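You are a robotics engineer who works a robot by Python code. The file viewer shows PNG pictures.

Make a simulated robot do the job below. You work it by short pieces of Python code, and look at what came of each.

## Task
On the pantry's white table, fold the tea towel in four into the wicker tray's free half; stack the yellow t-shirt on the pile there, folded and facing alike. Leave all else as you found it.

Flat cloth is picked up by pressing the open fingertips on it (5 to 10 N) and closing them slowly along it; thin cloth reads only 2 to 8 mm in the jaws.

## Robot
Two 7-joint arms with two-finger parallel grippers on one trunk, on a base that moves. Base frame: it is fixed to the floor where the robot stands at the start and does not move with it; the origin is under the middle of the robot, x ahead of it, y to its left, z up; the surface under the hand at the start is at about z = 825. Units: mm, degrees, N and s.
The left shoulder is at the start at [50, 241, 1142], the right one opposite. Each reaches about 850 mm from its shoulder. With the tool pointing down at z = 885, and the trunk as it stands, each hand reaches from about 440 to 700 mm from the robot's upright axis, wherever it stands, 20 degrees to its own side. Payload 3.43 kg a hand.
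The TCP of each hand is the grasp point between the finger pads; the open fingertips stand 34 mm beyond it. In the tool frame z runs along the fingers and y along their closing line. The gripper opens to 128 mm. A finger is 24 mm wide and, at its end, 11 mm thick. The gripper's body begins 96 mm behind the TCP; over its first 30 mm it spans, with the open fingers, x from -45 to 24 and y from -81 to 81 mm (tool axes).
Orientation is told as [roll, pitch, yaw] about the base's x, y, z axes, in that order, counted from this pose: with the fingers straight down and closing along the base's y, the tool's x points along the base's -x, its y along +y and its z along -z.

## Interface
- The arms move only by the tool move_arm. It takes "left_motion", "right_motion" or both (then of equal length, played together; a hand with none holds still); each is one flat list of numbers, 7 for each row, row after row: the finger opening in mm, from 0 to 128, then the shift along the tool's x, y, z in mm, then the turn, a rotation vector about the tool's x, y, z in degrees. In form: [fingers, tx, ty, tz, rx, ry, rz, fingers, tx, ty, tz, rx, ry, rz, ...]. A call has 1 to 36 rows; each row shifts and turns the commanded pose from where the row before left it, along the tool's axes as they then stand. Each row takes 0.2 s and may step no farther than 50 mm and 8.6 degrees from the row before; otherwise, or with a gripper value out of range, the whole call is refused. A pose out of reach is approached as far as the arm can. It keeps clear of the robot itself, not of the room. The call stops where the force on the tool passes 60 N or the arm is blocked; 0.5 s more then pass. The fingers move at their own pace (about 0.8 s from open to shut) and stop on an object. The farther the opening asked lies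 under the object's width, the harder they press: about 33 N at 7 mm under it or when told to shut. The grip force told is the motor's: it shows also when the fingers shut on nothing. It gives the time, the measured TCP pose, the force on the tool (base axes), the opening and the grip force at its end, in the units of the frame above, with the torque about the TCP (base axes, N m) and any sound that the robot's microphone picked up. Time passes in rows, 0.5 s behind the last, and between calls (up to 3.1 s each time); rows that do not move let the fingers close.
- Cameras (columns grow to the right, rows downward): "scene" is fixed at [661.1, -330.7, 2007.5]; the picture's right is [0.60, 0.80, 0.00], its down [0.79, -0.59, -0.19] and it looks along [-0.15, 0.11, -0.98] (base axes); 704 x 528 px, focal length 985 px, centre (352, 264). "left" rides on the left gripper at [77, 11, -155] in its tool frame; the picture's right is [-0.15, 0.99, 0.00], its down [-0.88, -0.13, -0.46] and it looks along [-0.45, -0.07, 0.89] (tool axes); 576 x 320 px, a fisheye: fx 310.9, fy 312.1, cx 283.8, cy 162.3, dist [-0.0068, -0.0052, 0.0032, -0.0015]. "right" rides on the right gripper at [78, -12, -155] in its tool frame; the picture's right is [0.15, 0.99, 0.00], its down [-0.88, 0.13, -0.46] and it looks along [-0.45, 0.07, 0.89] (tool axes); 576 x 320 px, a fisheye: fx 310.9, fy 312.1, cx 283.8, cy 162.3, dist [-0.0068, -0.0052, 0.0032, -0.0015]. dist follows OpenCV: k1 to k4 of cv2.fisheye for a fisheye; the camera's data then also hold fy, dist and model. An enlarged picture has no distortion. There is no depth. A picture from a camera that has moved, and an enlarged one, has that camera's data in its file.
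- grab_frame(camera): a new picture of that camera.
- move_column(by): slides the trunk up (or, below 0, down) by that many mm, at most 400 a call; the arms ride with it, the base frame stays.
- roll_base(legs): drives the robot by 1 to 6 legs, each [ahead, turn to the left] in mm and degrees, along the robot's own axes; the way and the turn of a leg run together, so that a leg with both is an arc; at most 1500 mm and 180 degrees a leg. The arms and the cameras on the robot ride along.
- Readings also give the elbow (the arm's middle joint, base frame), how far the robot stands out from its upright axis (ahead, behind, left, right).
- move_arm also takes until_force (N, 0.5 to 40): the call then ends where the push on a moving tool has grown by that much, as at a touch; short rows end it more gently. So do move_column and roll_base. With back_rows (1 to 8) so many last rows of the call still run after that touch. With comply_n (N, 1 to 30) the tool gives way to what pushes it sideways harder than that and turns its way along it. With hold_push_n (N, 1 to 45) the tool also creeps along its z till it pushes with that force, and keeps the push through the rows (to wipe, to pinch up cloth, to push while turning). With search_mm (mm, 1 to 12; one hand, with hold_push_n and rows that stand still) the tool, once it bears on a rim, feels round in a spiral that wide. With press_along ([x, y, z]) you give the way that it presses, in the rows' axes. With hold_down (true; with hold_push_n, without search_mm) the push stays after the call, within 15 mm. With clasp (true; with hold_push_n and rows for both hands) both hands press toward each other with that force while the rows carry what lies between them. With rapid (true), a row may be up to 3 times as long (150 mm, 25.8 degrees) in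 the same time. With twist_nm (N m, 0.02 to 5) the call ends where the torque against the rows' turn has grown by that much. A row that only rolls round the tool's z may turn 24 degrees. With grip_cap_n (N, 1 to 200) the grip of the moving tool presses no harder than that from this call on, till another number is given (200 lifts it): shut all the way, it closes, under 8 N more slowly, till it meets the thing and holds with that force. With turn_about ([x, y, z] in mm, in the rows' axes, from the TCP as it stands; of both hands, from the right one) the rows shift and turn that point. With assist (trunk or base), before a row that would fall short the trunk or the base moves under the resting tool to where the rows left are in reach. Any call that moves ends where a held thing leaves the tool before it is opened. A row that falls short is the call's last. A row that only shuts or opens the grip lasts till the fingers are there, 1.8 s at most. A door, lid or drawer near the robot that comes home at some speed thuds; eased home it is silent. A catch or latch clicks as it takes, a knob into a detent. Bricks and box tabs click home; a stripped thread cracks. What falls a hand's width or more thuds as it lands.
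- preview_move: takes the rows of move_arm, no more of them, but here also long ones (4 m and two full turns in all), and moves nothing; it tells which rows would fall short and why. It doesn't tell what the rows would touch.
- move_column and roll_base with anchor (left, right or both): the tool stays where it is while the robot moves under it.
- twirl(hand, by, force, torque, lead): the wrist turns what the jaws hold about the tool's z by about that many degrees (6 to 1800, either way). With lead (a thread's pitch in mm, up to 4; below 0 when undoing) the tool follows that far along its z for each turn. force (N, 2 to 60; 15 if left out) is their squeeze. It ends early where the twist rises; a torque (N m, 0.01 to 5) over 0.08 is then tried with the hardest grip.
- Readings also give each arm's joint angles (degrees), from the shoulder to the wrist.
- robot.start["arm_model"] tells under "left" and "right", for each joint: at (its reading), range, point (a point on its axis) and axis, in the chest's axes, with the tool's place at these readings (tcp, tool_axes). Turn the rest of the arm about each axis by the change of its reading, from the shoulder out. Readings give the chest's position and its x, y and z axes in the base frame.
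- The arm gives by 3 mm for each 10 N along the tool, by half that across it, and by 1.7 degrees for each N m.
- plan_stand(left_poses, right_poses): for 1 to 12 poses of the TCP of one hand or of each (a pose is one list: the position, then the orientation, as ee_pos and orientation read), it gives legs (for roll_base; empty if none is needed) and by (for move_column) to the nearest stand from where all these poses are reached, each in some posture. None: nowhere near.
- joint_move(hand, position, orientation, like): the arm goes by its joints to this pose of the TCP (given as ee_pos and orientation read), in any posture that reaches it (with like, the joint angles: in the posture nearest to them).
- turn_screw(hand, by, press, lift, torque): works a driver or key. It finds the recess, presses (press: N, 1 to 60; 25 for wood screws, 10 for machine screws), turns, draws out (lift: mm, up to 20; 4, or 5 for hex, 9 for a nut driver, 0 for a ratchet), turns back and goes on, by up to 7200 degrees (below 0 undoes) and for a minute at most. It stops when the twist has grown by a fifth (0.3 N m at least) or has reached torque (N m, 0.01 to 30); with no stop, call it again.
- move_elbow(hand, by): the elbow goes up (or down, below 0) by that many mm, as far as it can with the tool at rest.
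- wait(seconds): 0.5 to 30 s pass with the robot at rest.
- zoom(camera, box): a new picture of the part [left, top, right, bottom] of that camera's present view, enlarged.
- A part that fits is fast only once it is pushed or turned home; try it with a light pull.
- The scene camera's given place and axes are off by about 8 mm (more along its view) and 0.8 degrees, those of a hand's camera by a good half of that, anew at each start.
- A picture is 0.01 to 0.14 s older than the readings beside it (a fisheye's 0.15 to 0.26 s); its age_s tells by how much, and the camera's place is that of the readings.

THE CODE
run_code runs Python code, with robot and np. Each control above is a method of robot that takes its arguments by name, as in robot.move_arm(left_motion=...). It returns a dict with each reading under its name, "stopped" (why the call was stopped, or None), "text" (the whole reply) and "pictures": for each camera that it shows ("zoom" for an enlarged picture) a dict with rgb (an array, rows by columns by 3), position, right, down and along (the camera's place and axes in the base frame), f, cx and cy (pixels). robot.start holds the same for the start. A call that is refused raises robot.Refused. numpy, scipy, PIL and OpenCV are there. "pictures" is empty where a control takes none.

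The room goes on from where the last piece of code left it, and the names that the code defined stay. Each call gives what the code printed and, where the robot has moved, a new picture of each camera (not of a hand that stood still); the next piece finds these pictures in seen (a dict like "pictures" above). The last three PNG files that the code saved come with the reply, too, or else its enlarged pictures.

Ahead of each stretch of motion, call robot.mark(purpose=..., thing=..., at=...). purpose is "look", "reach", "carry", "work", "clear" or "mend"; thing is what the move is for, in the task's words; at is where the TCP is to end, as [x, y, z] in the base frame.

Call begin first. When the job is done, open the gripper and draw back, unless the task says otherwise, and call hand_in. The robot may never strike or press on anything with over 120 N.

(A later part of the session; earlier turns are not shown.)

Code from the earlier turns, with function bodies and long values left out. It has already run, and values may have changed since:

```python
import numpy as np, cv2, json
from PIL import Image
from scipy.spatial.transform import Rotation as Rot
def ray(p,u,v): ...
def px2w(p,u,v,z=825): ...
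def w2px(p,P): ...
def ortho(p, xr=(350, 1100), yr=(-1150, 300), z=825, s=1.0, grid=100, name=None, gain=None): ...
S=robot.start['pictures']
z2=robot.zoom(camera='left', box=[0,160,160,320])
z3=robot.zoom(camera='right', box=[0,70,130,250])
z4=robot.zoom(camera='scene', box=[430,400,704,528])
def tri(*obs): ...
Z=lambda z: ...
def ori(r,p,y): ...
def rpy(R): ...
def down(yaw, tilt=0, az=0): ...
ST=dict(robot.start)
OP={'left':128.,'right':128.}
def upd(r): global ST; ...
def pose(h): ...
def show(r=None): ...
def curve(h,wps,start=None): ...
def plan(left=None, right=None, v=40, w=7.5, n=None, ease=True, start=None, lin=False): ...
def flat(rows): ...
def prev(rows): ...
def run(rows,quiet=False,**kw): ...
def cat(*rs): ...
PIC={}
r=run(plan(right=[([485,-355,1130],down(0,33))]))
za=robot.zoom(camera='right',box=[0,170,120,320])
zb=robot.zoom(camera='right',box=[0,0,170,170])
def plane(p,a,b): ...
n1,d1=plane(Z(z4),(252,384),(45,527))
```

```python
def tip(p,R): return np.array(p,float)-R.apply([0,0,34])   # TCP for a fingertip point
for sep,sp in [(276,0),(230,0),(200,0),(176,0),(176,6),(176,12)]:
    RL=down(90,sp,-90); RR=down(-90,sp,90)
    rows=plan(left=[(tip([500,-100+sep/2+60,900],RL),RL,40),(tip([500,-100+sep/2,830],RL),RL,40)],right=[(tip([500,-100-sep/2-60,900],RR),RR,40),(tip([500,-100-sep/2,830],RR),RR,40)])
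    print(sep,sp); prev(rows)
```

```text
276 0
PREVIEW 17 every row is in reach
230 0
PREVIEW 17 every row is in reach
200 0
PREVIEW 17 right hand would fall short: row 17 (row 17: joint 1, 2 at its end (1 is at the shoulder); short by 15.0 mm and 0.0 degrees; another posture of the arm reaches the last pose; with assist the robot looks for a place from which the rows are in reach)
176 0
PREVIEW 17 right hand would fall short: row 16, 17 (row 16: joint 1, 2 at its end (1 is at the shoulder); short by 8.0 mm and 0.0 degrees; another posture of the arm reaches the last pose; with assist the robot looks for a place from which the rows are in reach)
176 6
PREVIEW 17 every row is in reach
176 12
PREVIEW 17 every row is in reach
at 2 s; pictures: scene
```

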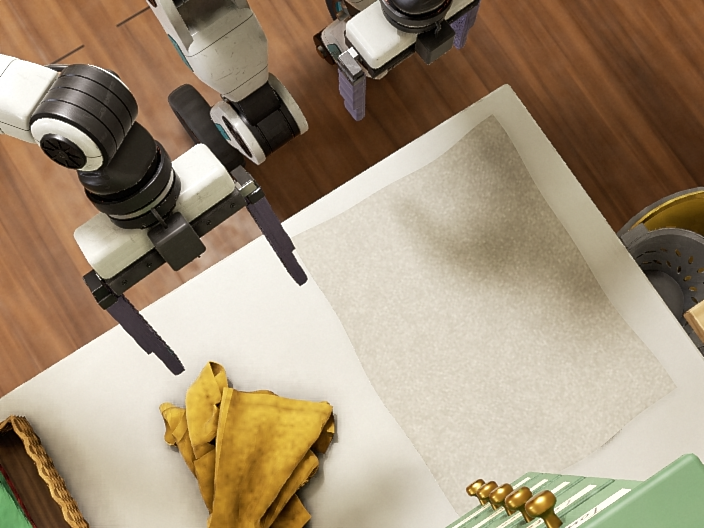

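```python
from scipy.optimize import least_squares
AM=robot.start['arm_model']
def fk(h,q,full=False):
    m=AM[h]; R=np.eye(3); t=np.zeros(3); pts=[]
    for i in range(7):
        a=np.array(m['axis'][i]); a=a/np.linalg.norm(a); p=np.array(m['point'][i])
        pts.append(R@p+t)
        Ri=Rot.from_rotvec(a*np.radians(q[i]-m['at'][i])).as_matrix()
        t=t+R@(p-Ri@p); R=R@Ri
    P=R@np.array(m['tcp'])+t; Rt=R@np.array(m['tool_axes']).T
    return (P,Rt,np.array(pts)) if full else (P,Rt)
def chest(stand=None):
    if stand is None:
        return np.array(ST['chest position']),np.array(ST['chest axes']).T
    return np.array([stand[0],stand[1],stand[3] if len(stand)>3 else 1141.5]),Rot.from_euler('z',stand[2],degrees=True).as_matrix()
def ik(h,P,R,q0,stand=None,wq=.05,wl=1.):
    c,C=chest(stand); Pc=C.T@(np.array(P,float)-c); Rc=C.T@R.as_matrix()
    rg=np.array(AM[h]['range']); q0=np.clip(np.array(q0,float),rg[:,0]+1,rg[:,1]-1)
    def f(q):
        p,r=fk(h,q)
        return np.r_[p-Pc,np.degrees(Rot.from_matrix(r@Rc.T).as_rotvec())*3,wq*(q-q0),wl*.1*np.maximum(0,20-np.minimum(q-rg[:,0],rg[:,1]-q))]
    s=least_squares(f,q0,bounds=(rg[:,0],rg[:,1]),max_nfev=60)
    p,r,pts=fk(h,s.x,True)
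    return s.x.round(0),round(float(np.linalg.norm(f(s.x)[:6])),1),(C@pts[3]+c).round(),(C@pts[5]+c).round()
print(fk('right',ST['right_joint angles'])[0]+ST['chest position'],ST['right_ee_pos'])
for sep,sp in [(60,0),(120,0),(150,0),(176,0)]:
    RL=down(90,sp,-90); RR=down(-90,sp,90)
    rows=plan(left=[(tip([500,-200+sep/2+100,900],RL),RL,40),(tip([500,-200+sep/2,830],RL),RL,40)],right=[(tip([500,-200-sep/2-60,900],RR),RR,40),(tip([500,-200-sep/2,830],RR),RR,40)])
    print(sep,sp); prev(rows)
st=(120,-20,-15)
for h,P,R in [('left',[632,25,859],down(86)),('right',[612,-258,859],down(-94))]:
    for q0 in (ST[h+'_joint angles'],[60,40,-40,70,-60,80,-60],[70,60,-70,70,-70,80,-60]):
        print(h,ik(h,P,R,q0,st))
```

```text
[ 485.31763852 -355.17685918 1129.86885942] [485.4, -354.9, 1130.3]
60 0
PREVIEW 18 left hand would fall short: row 17, 18 (row 17: the arm would meet the robot's body; short by 33.0 mm and 0.0 degrees; no clear posture reaches the last pose from here; it does with the base 200.0 mm ahead and 0.0 to the left; it does with the tool turned by [-11.0, -11.0, 0.0] degrees about the base axes; with assist the robot looks for a place from which the rows are in reach)
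right hand would fall short: row 17, 18 (row 17: the arm would meet the other arm; short by 23.0 mm and 0.0 degrees; another posture of the arm reaches the last pose; with assist the robot looks for a place from which the rows are in reach)
120 0
PREVIEW 18 left hand would fall short: row 18 (row 18: the arm would meet the robot's body; short by 16.0 mm and 0.0 degrees; no clear posture reaches the last pose from here; it does with the base 100.0 mm ahead and 0.0 to the left; it does with the tool turned by [0.0, -15.0, 0.0] degrees about the base axes; with assist the robot looks for a place from which the rows are in reach)
150 0
PREVIEW 18 every row is in reach
176 0
PREVIEW 18 every row is in reach
left (array([ 81.,  38., -87.,  95., -97.,  89., -22.]), 0.1, array([ 521.,  304., 1104.]), array([ 632.,   25., 1095.]))
left (array([  70.,   36.,  -71.,   95., -105.,   98.,  -24.]), 0.1, array([ 513.,  299., 1059.]), array([ 632.,   25., 1095.]))
left (array([ 79.,  38., -83.,  95., -99.,  91., -22.]), 0.1, array([ 520.,  304., 1094.]), array([ 632.,   25., 1095.]))
right (array([-66., 147.,  51., 100., -74.,  47., -45.]), 67.5, array([ 307., -481., 1239.]), array([ 525., -322., 1107.]))
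right (array([  76.,   20.,  -76.,   75., -105.,   95.,  -48.]), 0.1, array([ 363., -426., 1074.]), array([ 612., -258., 1095.]))
right (array([ 83.,  21., -87.,  75., -96.,  88., -47.]), 0.0, array([ 366., -431., 1106.]), array([ 612., -258., 1095.]))
at 2 s; pictures: scene
```

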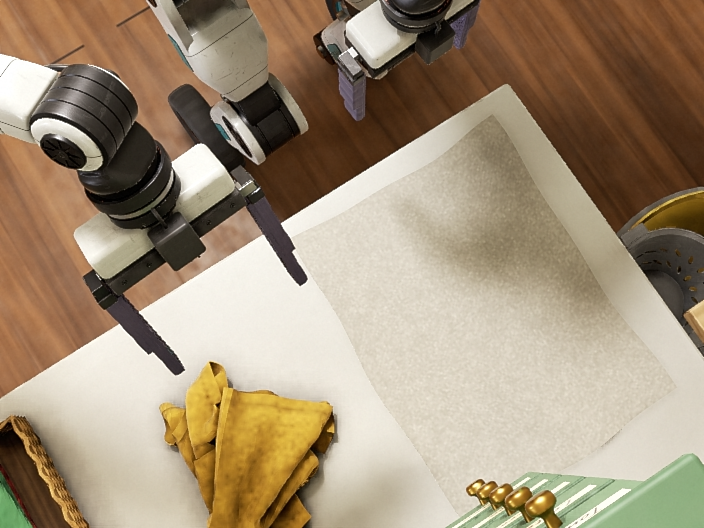

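```python
def dirv(az): a=np.radians(az); return np.array([np.cos(a),np.sin(a),0])
def pair(c,az,sep,z,tilt=0,splay=0):
    # two hands closing along az, side by side; returns TCP poses
    out={}
    for h,s in (('left',1),('right',-1)):
        R=down(az+90*s,splay,az-90*s)
        a=np.radians(az); R=Rot.from_rotvec(np.array([np.sin(a),-np.cos(a),0])*np.radians(tilt))*R
        p=np.array([c[0],c[1],z])+dirv(az+90)*s*sep/2
        out[h]=(tip(p,R),R)
    return out
seq=[pair((622,-117),-4,276,825),pair((640,-90),12,276,1040,25),pair((662,-65),30,276,1025,40),pair((488,-165),30,276,830,35),pair((575,-115),-60,176,825,0,8),pair((540,-130),-50,176,1000,20,8)]
for st in [(125,-22,-20),(110,-5,-6)]:
    print(st)
    for h,q in (('left',ST['left_joint angles']),('right',[76,30,-76,75,-105,95,-48])):
        for s_ in seq:
            q,e,el,wr=ik(h,*s_[h],q,st); print(' ',h,q,e,el,wr)
ortho(S['scene'],xr=(380,880),yr=(-340,120),s=1.6,grid=50,name='a.png',gain=(120,2))
ortho(PIC['look1'],xr=(380,880),yr=(-340,120),s=1.6,grid=50,name='b.png',gain=(100,2))
ortho(S['left'],xr=(380,880),yr=(-340,120),s=1.6,grid=50,name='c.png',gain=(80,2))
```

```text
(125, -22, -20)
  left [ 81.  46. -86. 102. -97.  88. -18.] 0.1 [ 539.  307. 1106.] [ 632.   21. 1095.]
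  left [115.  47. -88. 122. -89. 105.  15.] 0.1 [ 520.  318. 1238.] [ 500.   21. 1285.]
  left [ 127.   32. -108.  128.  -89.  105.   47.] 0.1 [ 513.  252. 1302.] [ 443.  -32. 1232.]
  left [ 100.  -10. -114.  123.  -94.   98.   92.] 0.1 [ 512.   20. 1188.] [ 285. -123. 1051.]
  left [ 88.  30. -95.  80. -83.  82. -81.] 0.3 [ 563.  221. 1128.] [ 683.  -52. 1092.]
  left [102.  47. -83. 111. -82.  80. -56.] 0.1 [ 535.  312. 1189.] [ 578.   21. 1251.]
  right [  77.   12.  -78.   69. -105.   94.  -51.] 0.0 [ 356. -411. 1078.] [ 612. -255. 1095.]
  right [  93.   16.  -67.   81. -105.   93.  -59.] 0.0 [ 351. -431. 1164.] [ 557. -249. 1285.]
  right [  85.   16.  -65.   78. -107.   73.  -81.] 0.0 [ 351. -432. 1122.] [ 581. -271. 1232.]
  right [  61.   51.  -72.  116. -116.   58.  -77.] 0.1 [ 185. -545. 1044.] [ 423. -362. 1051.]
  right [  66.   18.  -74.  108. -114.   98.   34.] 0.1 [ 323. -434. 1025.] [ 466. -178. 1092.]
  right [101.  17. -78. 120. -93. 106.  40.] 0.0 [ 343. -435. 1204.] [ 385. -141. 1251.]
(110, -5, -6)
  left [ 83.  20. -88.  79. -96.  88. -29.] 0.1 [ 489.  285. 1106.] [ 632.   21. 1095.]
  left [110.  26. -87. 105. -94. 100.   5.] 0.1 [ 466.  317. 1242.] [ 500.   21. 1285.]
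  left [ 120.   15. -102.  111.  -96.  102.   36.] 0.1 [ 456.  263. 1289.] [ 443.  -32. 1232.]
  left [  98.  -17. -111.  111. -101.  100.   75.] 0.1 [ 460.   89. 1173.] [ 285. -123. 1051.]
  left [ 85.  -0. -90.  47. -86.  87. -97.] 0.4 [ 490.  177. 1113.] [ 683.  -52. 1092.]
  left [ 96.  22. -77.  90. -86.  83. -66.] 0.1 [ 486.  297. 1174.] [ 578.   21. 1251.]
  right [  74.   35.  -75.   84. -103.   95.  -45.] 0.0 [ 374. -437. 1075.] [ 612. -255. 1095.]
  right [  91.   37.  -65.   94. -103.   95.  -55.] 0.0 [ 373. -448. 1155.] [ 557. -249. 1285.]
  right [  83.   38.  -63.   91. -106.   74.  -76.] 0.0 [ 369. -452. 1118.] [ 581. -271. 1232.]
  right [  60.   75.  -75.  124. -115.   49.  -72.] 0.1 [ 194. -551. 1095.] [ 423. -362. 1051.]
  right [  68.   39.  -75.  119. -110.   93.   41.] 0.2 [ 352. -453. 1050.] [ 466. -178. 1092.]
  right [105.  35. -80. 130. -88. 106.  46.] 0.1 [ 371. -438. 1211.] [ 385. -141. 1251.]
at 2 s; pictures: a.png, b.png, c.png
```

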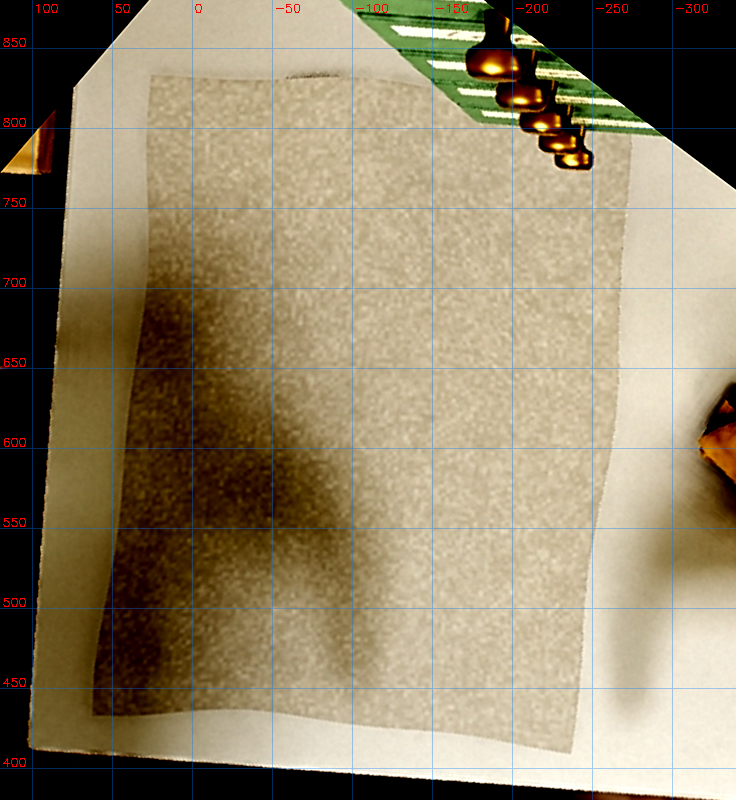

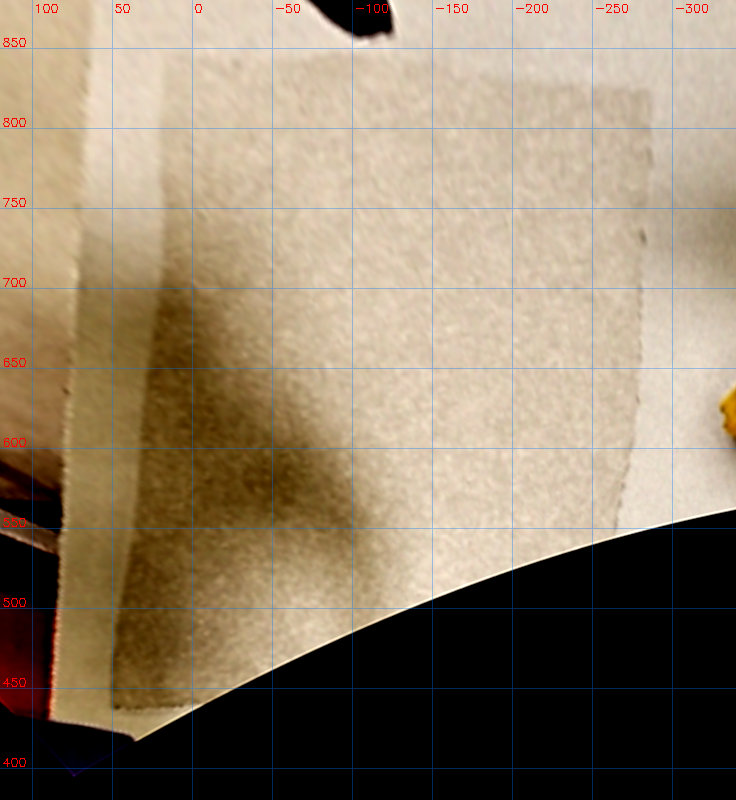

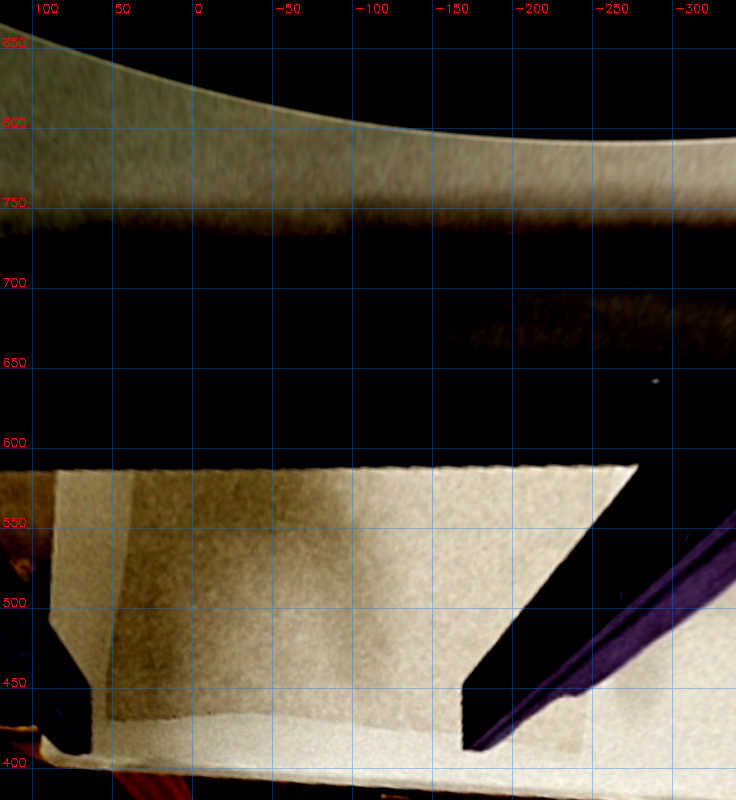

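```python
def tips(h,st=None,op=None):
    st=st or ST
    p=np.array(st[h+'_ee_pos']); R=ori(*st[h+'_orientation']); o=(st[h+'_opening'] if op is None else op)/2
    return np.array([p+R.apply([sx*12,sy*(o+d),34]) for sy in (-1,1) for sx,d in ((-1,0),(1,0),(1,11),(-1,11))])
def overlay(p,pts,name,k=1):
    im=p['rgb'].copy()
    if k!=1: im=cv2.resize(im,None,fx=k,fy=k,interpolation=cv2.INTER_CUBIC)
    for u,v in w2px(p,pts)*k: cv2.circle(im,(int(round(u)),int(round(v))),2,(255,0,0),-1)
    Image.fromarray(im).save(name)
z=Z(robot.zoom(camera='scene',box=[130,230,340,388])); overlay(z,tips('right'),'a.png')
z=Z(robot.zoom(camera='scene',box=[300,40,420,130])); overlay(z,tips('left'),'b.png')
st=(88,-11,-14); c,C=chest(st)
pg=pair((622,-122),-4,270,900)
q1,e,el,wr=ik('right',*pg['right'],[76,30,-76,75,-105,95,-48],st); print(q1,e)
q0=np.array(ST['right_joint angles'])
for t in np.linspace(0,1,9):
    P,R,pts=fk('right',q0+(q1-q0)*t,True); print((C@P+c).round(),'wrist',(C@pts[5]+c).round(),'elb',(C@pts[3]+c).round())
```

```text
[ 86.  17. -77.  65. -98.  99. -53.] 0.0
[ 473. -473. 1130.] wrist [ 348. -442. 1328.] elb [  65. -533. 1284.]
[ 440. -560. 1105.] wrist [ 317. -535. 1304.] elb [  27. -552. 1226.]
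[ 423. -599. 1045.] wrist [ 304. -599. 1249.] elb [  20. -562. 1159.]
[ 436. -588.  976.] wrist [ 326. -625. 1181.] elb [  45. -562. 1096.]
[ 475. -534.  920.] wrist [ 383. -609. 1123.] elb [  97. -553. 1049.]
[ 521. -455.  890.] wrist [ 459. -555. 1094.] elb [ 166. -532. 1028.]
[ 562. -370.  886.] wrist [ 533. -469. 1098.] elb [ 241. -500. 1036.]
[ 590. -299.  901.] wrist [ 587. -364. 1128.] elb [ 307. -455. 1071.]
[ 612. -253.  933.] wrist [ 614. -255. 1169.] elb [ 354. -400. 1125.]
at 2 s; pictures: a.png, b.png
```

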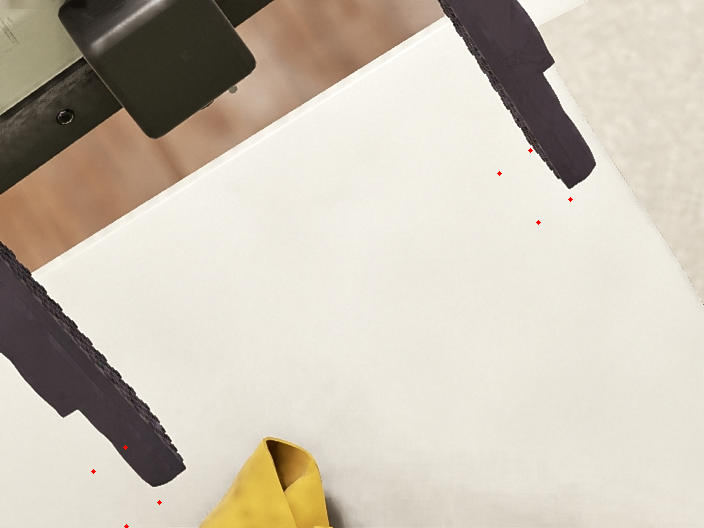

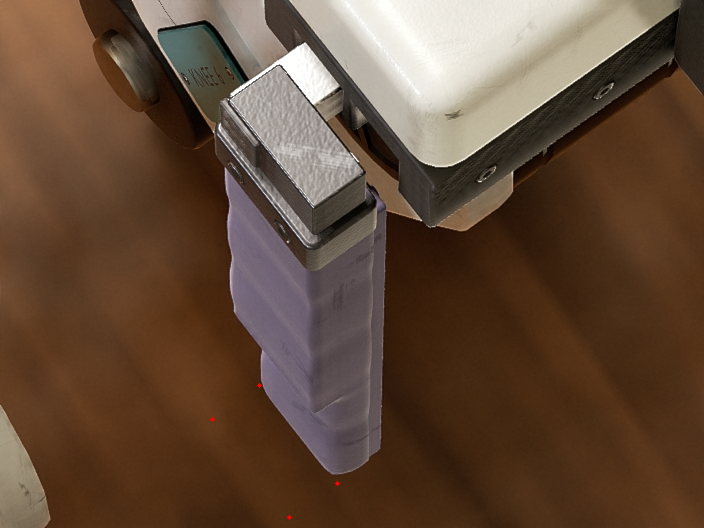

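```python
SC_OFF=np.array([1.5,-11,0])
def sc(p):
    q=dict(p); q['position']=np.array(p['position'])+SC_OFF; return q
q1,e,el,wr=ik('right',[560,-290,1060],down(-70),[90,30,-76,75,-100,95,-60],st); print(q1,e)
for t in np.linspace(0,1,7):
    P,R,pts=fk('right',q0+(q1-q0)*t,True); print((C@P+c).round(),'wrist',(C@pts[5]+c).round(),'elb',(C@pts[3]+c).round())
robot.mark(purpose='reach',thing='tea towel',at=[613,-261,859])
r=upd(robot.roll_base(legs=[[86,-14]])); show(r)
r=upd(robot.joint_move(hand='right',position=[560,-290,1060],orientation=[0,0,-70],like=[float(x) for x in q1])); show(r)
```

```text
[104.  27. -83.  75. -81. 106. -74.] 0.1
[ 473. -473. 1130.] wrist [ 348. -442. 1328.] elb [  65. -533. 1284.]
[ 426. -562. 1102.] wrist [ 304. -547. 1304.] elb [  18. -553. 1213.]
[ 423. -569. 1040.] wrist [ 306. -602. 1242.] elb [  28. -564. 1134.]
[ 464. -509.  994.] wrist [ 368. -595. 1192.] elb [  90. -562. 1081.]
[ 514. -416.  989.] wrist [ 459. -527. 1190.] elb [ 181. -543. 1077.]
[ 546. -333. 1014.] wrist [ 532. -416. 1235.] elb [ 266. -504. 1126.]
[ 560. -290. 1062.] wrist [ 561. -290. 1298.] elb [ 317. -443. 1213.]
stopped: None
left [431.0, -148.3, 1015.9] [0.1, 0.0, -13.9] F [-1.6, 0.4, 0.1] open 127.9 gf 0.1 q [98.6, 4.1, -78.9, 93.6, -80.6, 101.1, -88.6] elb [490.0, 140.0, 1192.0]
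right [468.9, -472.2, 1130.1] [0.0, -33.0, -14.1] F [1.8, -2.0, 2.3] open 127.9 gf 0.0 q [-14.4, 117.1, 35.1, 111.5, -78.0, 69.5, -142.5] elb [61.0, -532.0, 1284.0]
t 3.6 base [87.3, -10.0, -14.4] chest [84.5, -9.9, 1141.5] out [510.0, 280.0, 300.0, 580.0]
stopped: None
left [431.2, -148.6, 1016.2] [0.1, 0.0, -13.9] F [-0.3, 0.2, 0.7] open 127.9 gf 0.1 q [98.5, 4.0, -79.0, 93.6, -80.6, 101.1, -88.6] elb [490.0, 140.0, 1192.0]
right [560.0, -290.6, 1060.1] [0.0, 0.0, -70.1] F [0.3, -1.5, 0.4] open 127.9 gf 0.1 q [103.1, 26.7, -82.2, 74.4, -82.1, 106.2, -74.4] elb [315.0, -441.0, 1210.0]
t 7.9 base [87.6, -10.1, -14.4] chest [84.7, -10.1, 1142.2] out [600.0, 280.0, 300.0, 430.0]
at 8 s; pictures: scene, right, left
```

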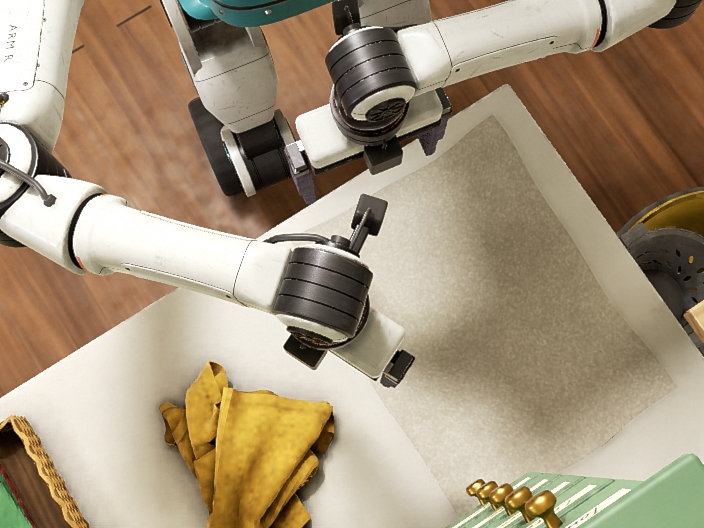

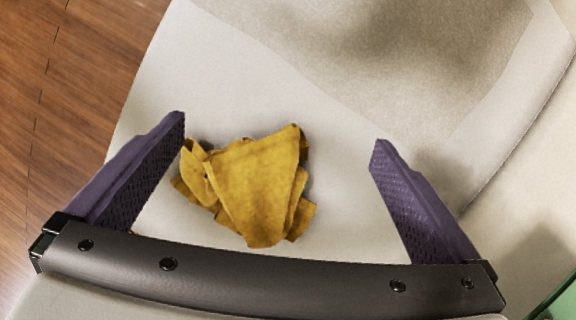

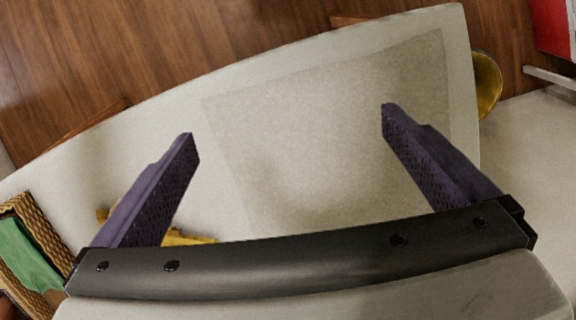

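```python
PIC['r2']=seen['right']; PIC['l2']=seen['left']
PIC['shirt_r2']=Z(robot.zoom(camera='right',box=[160,105,330,260]))
ortho(seen['right'],xr=(380,880),yr=(-600,120),s=1.2,grid=50,name='a.png')
L1=np.array([633,11.,0]); R1=np.array([613,-261.,0])
robot.mark(purpose='reach',thing='tea towel',at=[633,11,859])
rows=plan(left=[([580,-10,985],down(55),64),(L1+[0,0,876],down(85.8),44)],right=[([605,-268,960],down(-90),64),(R1+[0,0,876],down(-94.2),44)])
p=prev(rows)
if 'every row' in p['text']: run(rows)
```

```text
PREVIEW 15 every row is in reach
stopped: None
left [633.6, 10.9, 875.5] [0.0, -0.1, 85.9] F [-0.5, 0.8, 0.5] open 45.6 gf 0.0 q [87.8, 29.8, -92.0, 82.1, -91.5, 86.7, -27.7] elb [495.0, 277.0, 1130.0]
right [613.0, -260.4, 875.8] [0.0, 0.2, -94.0] F [-1.4, 0.1, 2.4] open 42.9 gf 0.0 q [87.7, 17.9, -91.7, 63.8, -90.8, 86.8, -54.0] elb [348.0, -403.0, 1128.0]
t 11.5 base [87.6, -10.1, -14.4] chest [84.8, -10.1, 1141.1] out [640.0, 280.0, 440.0, 380.0]
at 12 s; pictures: scene, right, left, a.png
```

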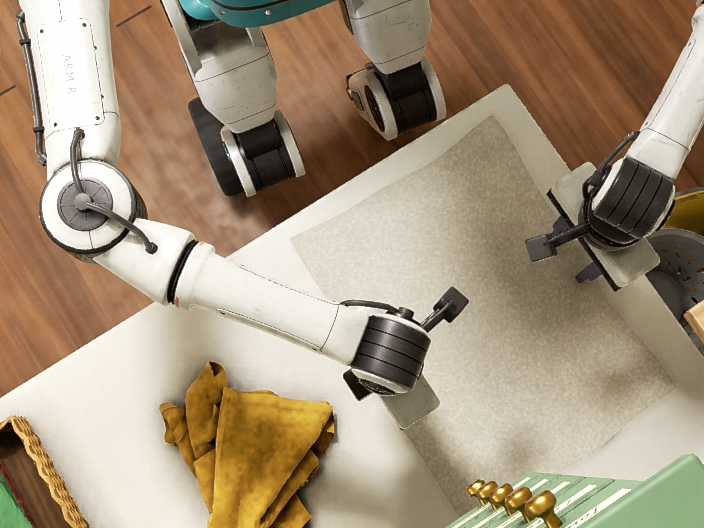

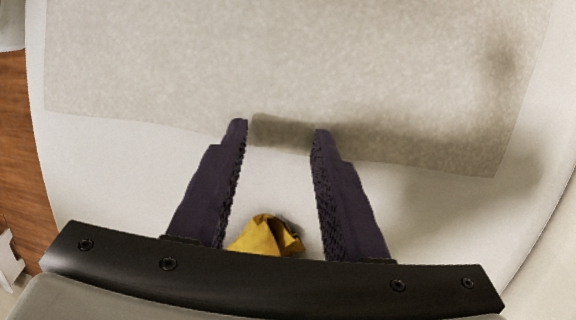

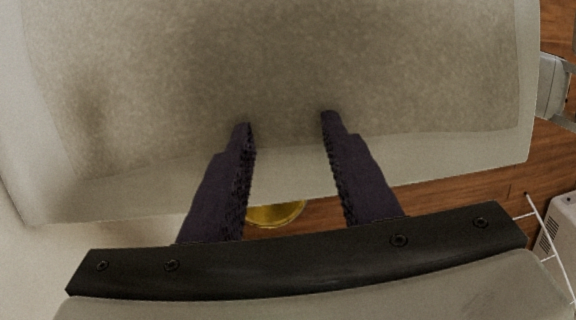

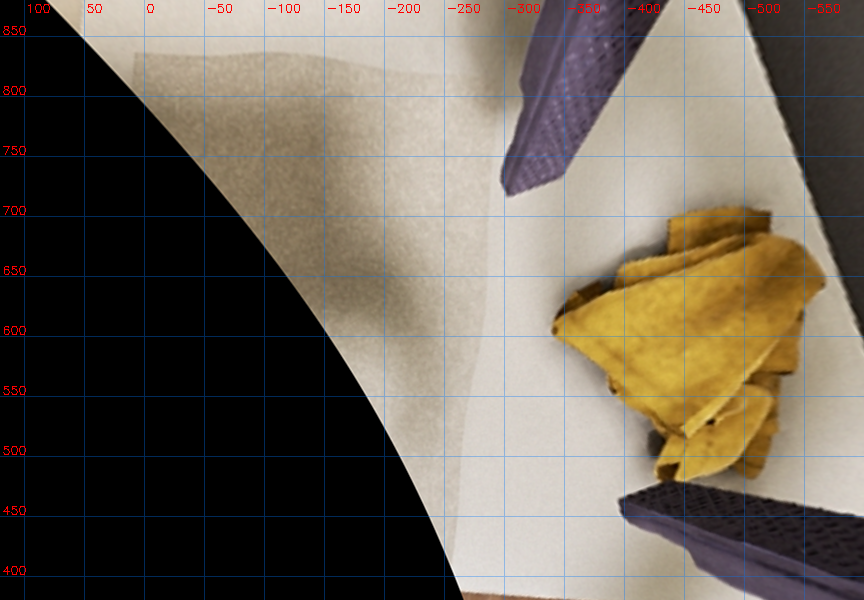

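```python
a=px2w(seen['right'],44,110,826); b=px2w(seen['right'],494,177,826); print('R',a,b,(a+b)/2,px2w(seen['right'],282,147,826))
a=px2w(seen['left'],521,129,826); b=px2w(seen['left'],75,176,826); print('L',a,b,(a+b)/2,px2w(seen['left'],290,146,826))
ortho(seen['right'],xr=(380,880),yr=(-340,120),s=1.4,grid=50,name='a.png',gain=(80,1.6))
ortho(seen['left'],xr=(380,880),yr=(-340,120),s=1.4,grid=50,name='b.png',gain=(50,2.5))
```

```text
R [ 406.04490586 -252.92952385  826.        ] [ 807.90476002 -287.33674628  826.        ] [ 606.97483294 -270.13313506  826.        ] [ 613.28282408 -274.91734926  826.        ]
L [429.27941515  50.24770534 826.        ] [828.32045587   9.69354736 826.        ] [628.79993551  29.97062635 826.        ] [633.00461445  25.19744133 826.        ]
at 12 s; pictures: a.png, b.png
```

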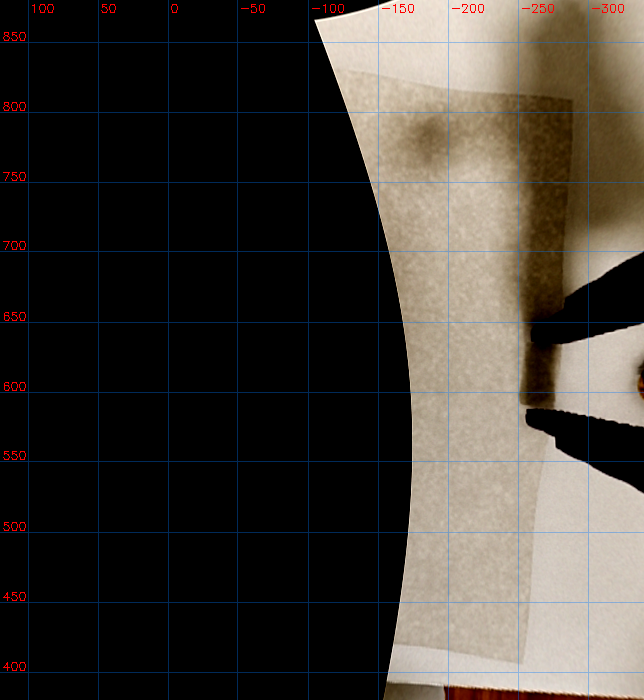

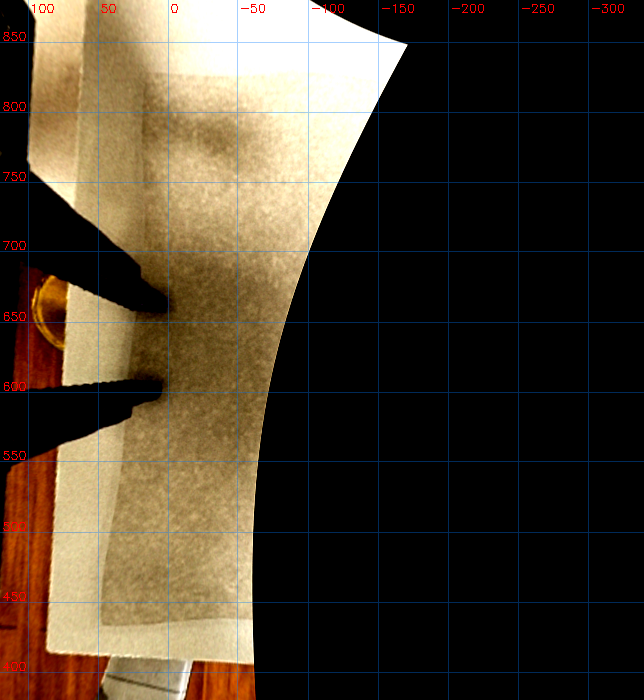

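```python
def still(hs,ops):
    return {h:np.array([[o,0,0,0,0,0,0] for o in ops],float) for h in hs}
def pinch(hs,f=7,pre=5,n=10,post=3):
    rows={}
    for h in hs:
        o=OP[h]; ops=[o]*pre+list(np.linspace(o,0,n+1)[1:])+[0]*post
        rows[h]=np.array([[x,0,0,0,0,0,0] for x in ops],float)
    return run(rows,hold_push_n=f)
L1=np.array([631.5,11.,0]); R1=np.array([608,-260.5,0])
run(plan(left=[(L1+[0,0,864],down(85.1),44)],right=[(R1+[0,0,864],down(-94.9),44)],n=2))
r=pinch(['left','right']); print(r['text'])
```

```text
stopped: None
left [630.8, 11.1, 864.0] [0.0, -0.1, 85.0] F [-0.1, 0.2, 0.1] open 45.6 gf 0.1 q [86.7, 30.0, -92.5, 82.6, -92.3, 85.6, -28.1] elb [495.0, 278.0, 1124.0]
right [608.2, -260.7, 864.6] [-0.2, -0.2, -94.8] F [1.0, 0.1, 3.3] open 42.9 gf 0.1 q [86.8, 18.3, -92.3, 65.0, -91.4, 86.0, -52.4] elb [347.0, -405.0, 1123.0]
t 12.4 base [87.6, -10.1, -14.4] chest [84.8, -10.1, 1141.1] out [640.0, 280.0, 440.0, 380.0]
stopped: None
left [631.2, 10.8, 860.3] [-0.1, 0.4, 85.0] F [-0.3, 1.5, 6.6] open 0.4 gf 1.9 q [86.1, 30.1, -92.4, 82.5, -92.6, 84.9, -28.4] elb [495.0, 279.0, 1121.0]
right [607.9, -260.3, 860.5] [0.3, -0.1, -94.8] F [-0.3, -1.5, 6.6] open 0.0 gf 25.8 q [86.3, 18.6, -92.3, 65.6, -92.0, 85.2, -52.1] elb [346.0, -406.0, 1121.0]
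t 21.2 base [87.6, -10.1, -14.4] chest [84.0, -9.9, 1141.1] out [640.0, 280.0, 440.0, 380.0]
time: 21.2
left_ee_pos: [631.2, 10.8, 860.3]
left_orientation: [-0.1, 0.4, 85.0]
left_wrist_force: [-0.3, 1.5, 6.6]
left_mean force: [-0.54, 1.36, 6.65]
left_wrist_torque: [0.0, -0.02, 0.02]
left_opening: 0.4
left_finger_force: 1.9
left_joint angles: [86.1, 30.1, -92.4, 82.5, -92.6, 84.9, -28.4]
left_elbow: [495.0, 279.0, 1121.0]
right_ee_pos: [607.9, -260.3, 860.5]
right_orientation: [0.3, -0.1, -94.8]
right_wrist_force: [-0.3, -1.5, 6.6]
right_mean force: [-0.38, -1.27, 6.46]
right_wrist_torque: [0.19, -0.13, -0.19]
right_opening: 0.0
right_finger_force: 25.8
right_joint angles: [86.3, 18.6, -92.3, 65.6, -92.0, 85.2, -52.1]
right_elbow: [346.0, -406.0, 1121.0]
left joints allow a turn about the tool's z of: [140.0, -200.0]
right joints allow a turn about the tool's z of: [220.0, -120.0]
trunk travel left (down, up): [-313.0, 88.0]
robot x, y, heading: [87.6, -10.1, -14.4]
stands out: [640.0, 280.0, 440.0, 380.0]
chest position: [84.0, -9.9, 1141.1]
chest axes: [[0.9702, -0.2425, 0.001], [0.2425, 0.9702, 0.0001], [-0.001, 0.0002, 1.0]]
at 21 s; pictures: scene, right, left
```

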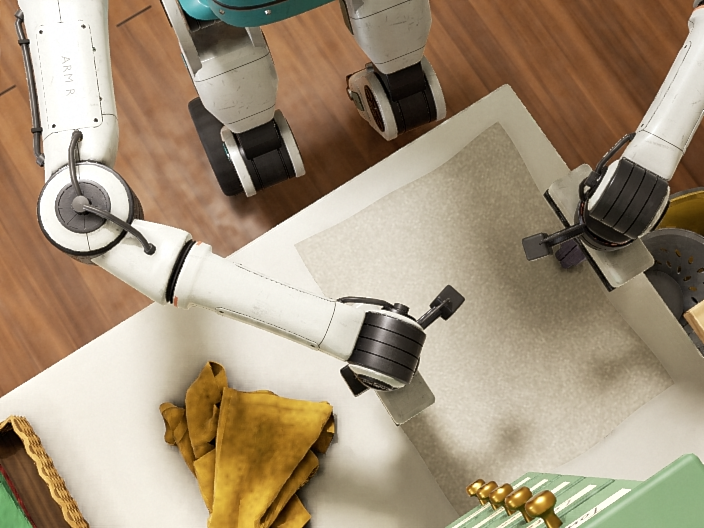

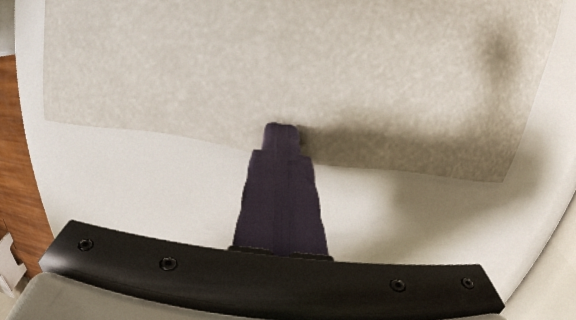

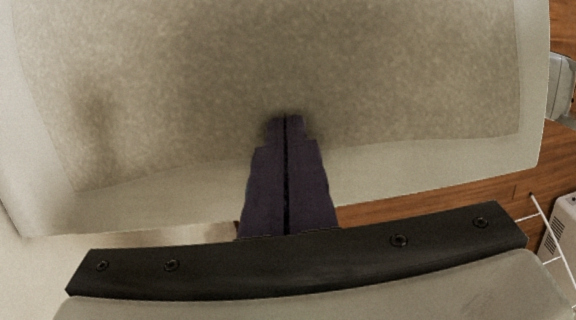

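```python
z1=robot.zoom(camera='right',box=[232,90,332,190]); z2=robot.zoom(camera='left',box=[236,85,336,185]); z3=robot.zoom(camera='scene',box=[510,210,630,300])
g=robot.grab_frame(camera='left'); print(g['text'])
```

```text
taken
at 21 s; pictures: 043_zoom.png, 044_zoom.png, 045_zoom.png
```

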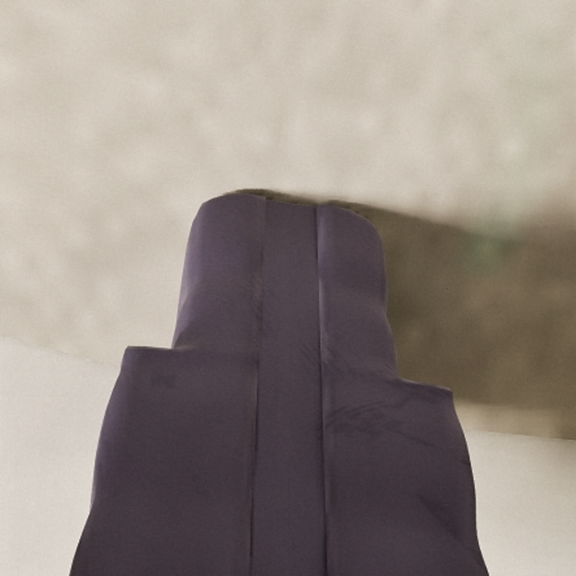

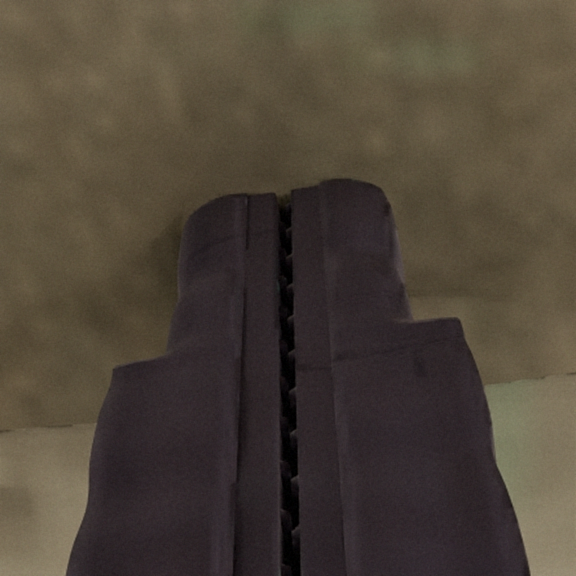

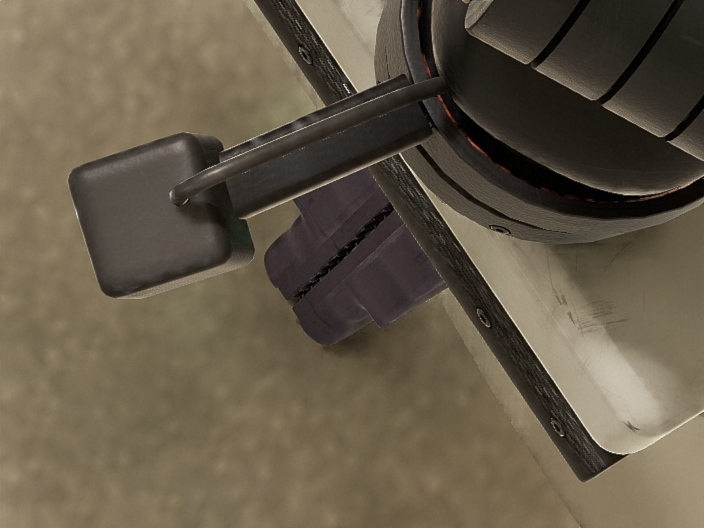

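```python
robot.mark(purpose='work',thing='tea towel',at=[631,11,895])
rows=cat(still(['left','right'],[0]),plan(left=[(L1+[0,0,895],down(85.1),0)],right=[(R1+[0,0,895],down(-94.9),0)],n=4))
r=run(rows)
```

```text
stopped: None
left [631.1, 10.6, 891.8] [0.2, -0.4, 85.0] F [0.6, 0.7, 0.1] open 0.0 gf 0.0 q [89.1, 29.8, -91.1, 82.6, -90.6, 88.8, -28.2] elb [496.0, 277.0, 1136.0]
right [607.8, -260.6, 891.8] [-0.2, -0.1, -95.1] F [0.5, -0.2, -0.7] open 0.0 gf 25.1 q [89.1, 18.7, -91.1, 65.8, -90.2, 88.6, -51.8] elb [346.0, -407.0, 1136.0]
t 22.6 base [87.6, -10.1, -14.4] chest [84.8, -10.2, 1141.1] out [640.0, 280.0, 440.0, 380.0]
at 23 s; pictures: scene, right, left
```

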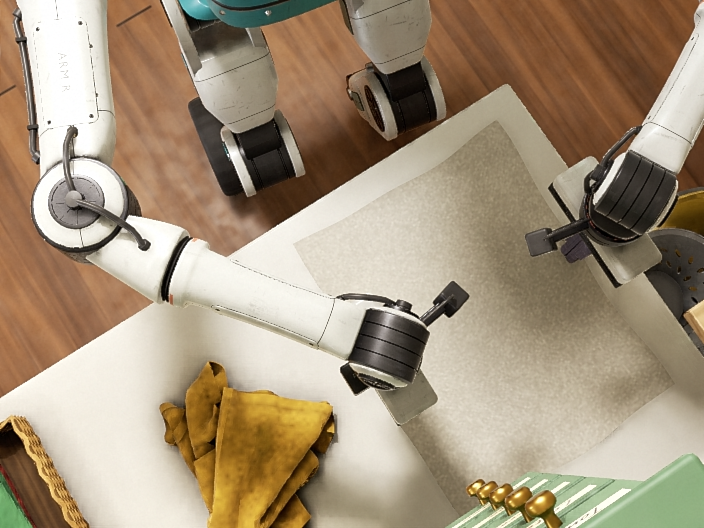

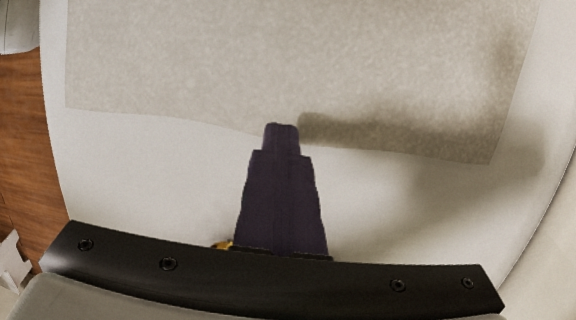

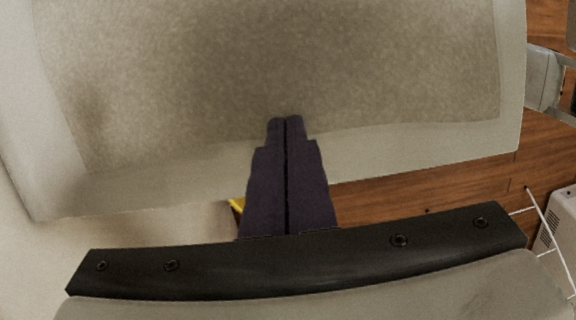

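```python
print(r['text'])
ortho(sc(seen['scene']),xr=(380,880),yr=(-340,120),s=1.4,grid=50,name='a.png',gain=(110,2))
z1=Z(robot.zoom(camera='right',box=[182,30,382,200])); z2=Z(robot.zoom(camera='left',box=[186,30,386,200]))
def enh(im,lo=1,hi=99):
    g=im.astype(float); a,b=np.percentile(g[g.sum(2)>230],[lo,hi]); return np.clip((g-a)/(b-a)*255,0,255).astype(np.uint8)
Image.fromarray(enh(z1['rgb'])).save('b.png'); Image.fromarray(enh(z2['rgb'])).save('c.png')
a=px2w(seen['right'],65,106,826); b=px2w(seen['right'],489,164,826); print('R',a,b,(a+b)/2)
a=px2w(seen['left'],500,117,826); b=px2w(seen['left'],90,174,826); print('L',a,b,(a+b)/2)
```

```text
time: 22.6
left_ee_pos: [631.1, 10.6, 891.8]
left_orientation: [0.2, -0.4, 85.0]
left_wrist_force: [0.6, 0.7, 0.1]
left_wrist_torque: [-0.07, 0.11, 0.0]
left_opening: 0.0
left_finger_force: 0.0
left_joint angles: [89.1, 29.8, -91.1, 82.6, -90.6, 88.8, -28.2]
left_elbow: [496.0, 277.0, 1136.0]
right_ee_pos: [607.8, -260.6, 891.8]
right_orientation: [-0.2, -0.1, -95.1]
right_wrist_force: [0.5, -0.2, -0.7]
right_wrist_torque: [0.1, 0.17, -0.23]
right_opening: 0.0
right_finger_force: 25.1
right_joint angles: [89.1, 18.7, -91.1, 65.8, -90.2, 88.6, -51.8]
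right_elbow: [346.0, -407.0, 1136.0]
left joints allow a turn about the tool's z of: [140.0, -200.0]
right joints allow a turn about the tool's z of: [220.0, -120.0]
trunk travel left (down, up): [-313.0, 88.0]
robot x, y, heading: [87.6, -10.1, -14.4]
stands out: [640.0, 280.0, 440.0, 380.0]
chest position: [84.8, -10.2, 1141.1]
chest axes: [[0.9702, -0.2425, 0.0], [0.2425, 0.9702, 0.0001], [0.0, -0.0001, 1.0]]
R [ 413.18221368 -251.48600223  826.        ] [ 804.03528383 -286.08898051  826.        ] [ 608.60874876 -268.78749137  826.        ]
L [440.66553295  46.34713787 826.        ] [821.21199773  14.63657195 826.        ] [630.93876534  30.49185491 826.        ]
at 23 s; pictures: a.png, b.png, c.png
```

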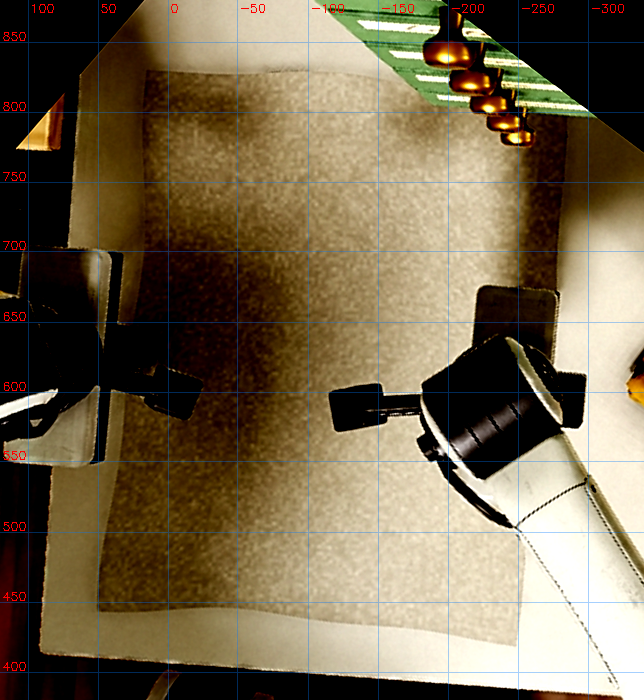

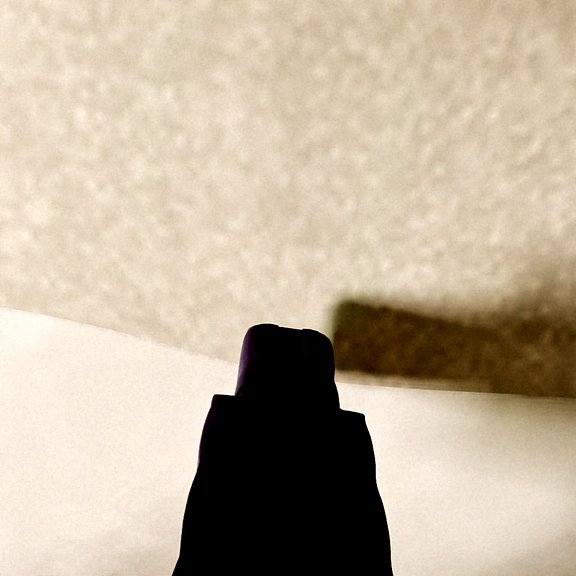

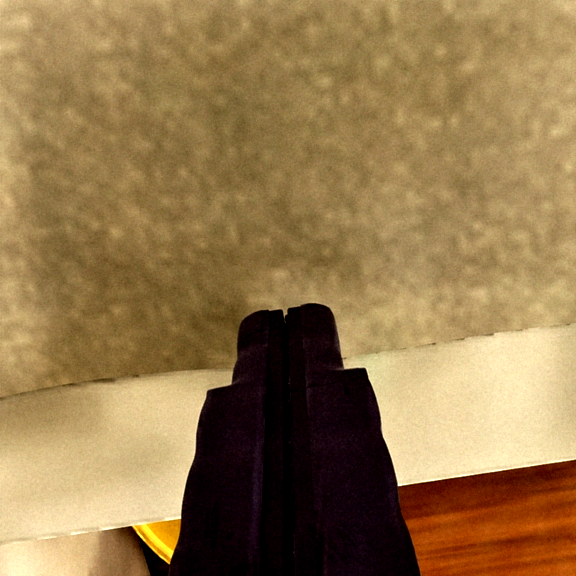

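```python
def hp(im,s=4):
    g=cv2.cvtColor(im,cv2.COLOR_RGB2GRAY).astype(np.float32); b=cv2.GaussianBlur(g,(0,0),s); return (g-b)/(b+5)
xr=(380,880); yr=(-340,120)
A=hp(ortho(sc(S['scene']),xr,yr,s=1,grid=0)); B=hp(ortho(sc(seen['scene']),xr,yr,s=1,grid=0))
def match(A,B,x,y,h=12,m=16):
    r=int(xr[1]-x); c=int(yr[1]-y)
    T=A[r-h:r+h+1,c-h:c+h+1]; W=B[r-h-m:r+h+m+1,c-h-m:c+h+m+1]
    M=cv2.matchTemplate(W,T,cv2.TM_CCOEFF_NORMED); _,v,_,l=cv2.minMaxLoc(M)
    return -(l[1]-m),-(l[0]-m),v
for x in range(790,440,-20):
    print(x,'  '.join('%3d,%3d%s'%(a,b,' ' if v>.55 else '?') for a,b,v in [match(A,B,x,y) for y in (5,-20,-45,-70,-100,-130,-160,-200,-230)]))
Hc=hp(ortho(seen['right'],xr,yr,s=1,grid=0,z=826)); Lc=hp(ortho(seen['left'],xr,yr,s=1,grid=0,z=826))
print('start scene -> hand cameras now')
for x in range(760,460,-15):
    print(x,'  '.join('%3d,%3d%s'%(a,b,' ' if v>.5 else '?') for a,b,v in [match(A,Lc,x,y,10) for y in (8,-15,-40)]+[match(A,Hc,x,y,10) for y in (-200,-225,-245)]))
```

```text
790  -4,  1    -4,  1    -4,  1    -4,  1    -4,  1    -4,  1    -4,  1    -4,  1     0,  0 
770  -4,  0    -4,  0    -4,  1    -4,  1    -4,  1    -4,  0    -4,  0    -3,  1     0,  0 
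750  -4,  0    -3,  0    -3,  0    -3,  0    -3,  0    -3,  0    -3,  0    -3,  1    -3,  1 
730  -3,  0    -3,  0    -3,  0    -3,  0    -3,  0    -3,  0    -3,  0    -3,  0    -3,  0 
710  -3,  0    -2,  0    -2,  0    -2,  0    -2,  0    -2,  0    -2,  0    -2,  0    -2,  0 
690  -2,  0    -2,  0    -1,  0    -1,  0    -1,  0    -1,  0    -1,  0    -1,  0    -1,  0?
670  -1,  0    -1,  0     0,  0     0,  0     0,  0     0,  0     0,  0     0,  0    -8, 14?
650   0,  0?    0,  0     0,  0     1,  0     1,  0     1,  0     1,  0     1,  0     7,-14?
630  11,  6?    1,  0     1,  0     1,  0     1,  0     2,  0     2,  0     9,  5?   16, -2?
610   0,-10?   15,-14?    2,  0     2,  0     2,  0   -13,  3?   14, -9?  -12, 11?   11, 16?
590   2, 15?    9, 10?    3, -1     3, -1     3,  0   -11, 11?   -7,-11?   14,-10?   -3,  9?
570   6, -1?   16,-12?    4, -1     4, -1     4, -1   -12,  5?  -16,  5?    3, 11?   -5, -3?
550   7, -1     6, -1     5, -1     5, -1     5, -1     5, -1     5,  0    11,  4?  -14,-10?
530   7, -1     7, -1     6, -1     6, -1     6, -1     6, -1     5, -1    13,  4?    0, 14?
510   8, -1     7, -1     7, -1     7, -1     6, -1     6, -1     6, -1   -16,  6?   -5,  0?
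490   8, -1     8, -1     7, -1     7, -1     7, -1     7, -1     7,  0     7,  0   -12, -2?
470   8, -1     8, -1     8, -1     7, -1     7, -1     7, -1     7, -1     7,  0     7,  0 
450   8, -1     8, -1     8, -1     8, -1     7, -1     7, -1     8, -1     7, -1     8, -1 
start scene -> hand cameras now
760 -10,  0   -10,  1   -10,  1    -7, -2    -7, -2    -6, -2 
745  -9,  0    -9,  0    -9,  1    -7, -2    -6, -2    -6, -2 
730  -9,  0    -8,  0    -8,  1    -6, -2    -6, -2    -6, -2 
715  -8, -1    -7,  0    -7,  0    -6, -2    -6, -2    -6, -2 
700  -7, -1    -7, -1    -6,  0    -5, -2    -5, -2    -5, -2 
685  -6, -1    -6, -1    -6,  0    -5, -2    -5, -2    -5, -2 
670  -5, -2    -5, -1    -5,  0    -4, -2    -4, -2    -4, -2 
655   3,-14?   -4, -1    -4,  0    -3, -3    -4, -3    -4, -3 
640  14,  7?   -3, -1    -3, -1    -3, -3    -3, -3    11,-13?
625  -6,  8?   -2, -1    -2, -1    -2, -3    -2, -3    -2, -3?
610   0, -2?    0, -2    -1, -1    -1, -3    -1, -4    -1, -3?
595   2, -2     1, -2     0, -1    -1, -4     0, -3     0, -3?
580   3, -3     2, -2     1, -2    -1, -4     1, -4     1, -4 
565   3, -3     3, -3     2, -2     0, -4     1, -4     2, -4 
550   4, -3     4, -3     3, -2     1, -4     2, -4     2, -4 
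535   5, -4     5, -3     4, -2     1, -4     2, -4     2, -4 
520   5, -4     5, -3     5, -3     2, -4     2, -4     2, -4 
505   6, -4     6, -3     6, -2     2, -4     2, -4     3, -4 
490   6, -4     6, -3     6, -2     3, -4     3, -4     3, -4 
475   7, -4     6, -3     7, -2     3, -4     3, -4     3, -4
at 23 s; pictures: none, as the robot has not moved
```

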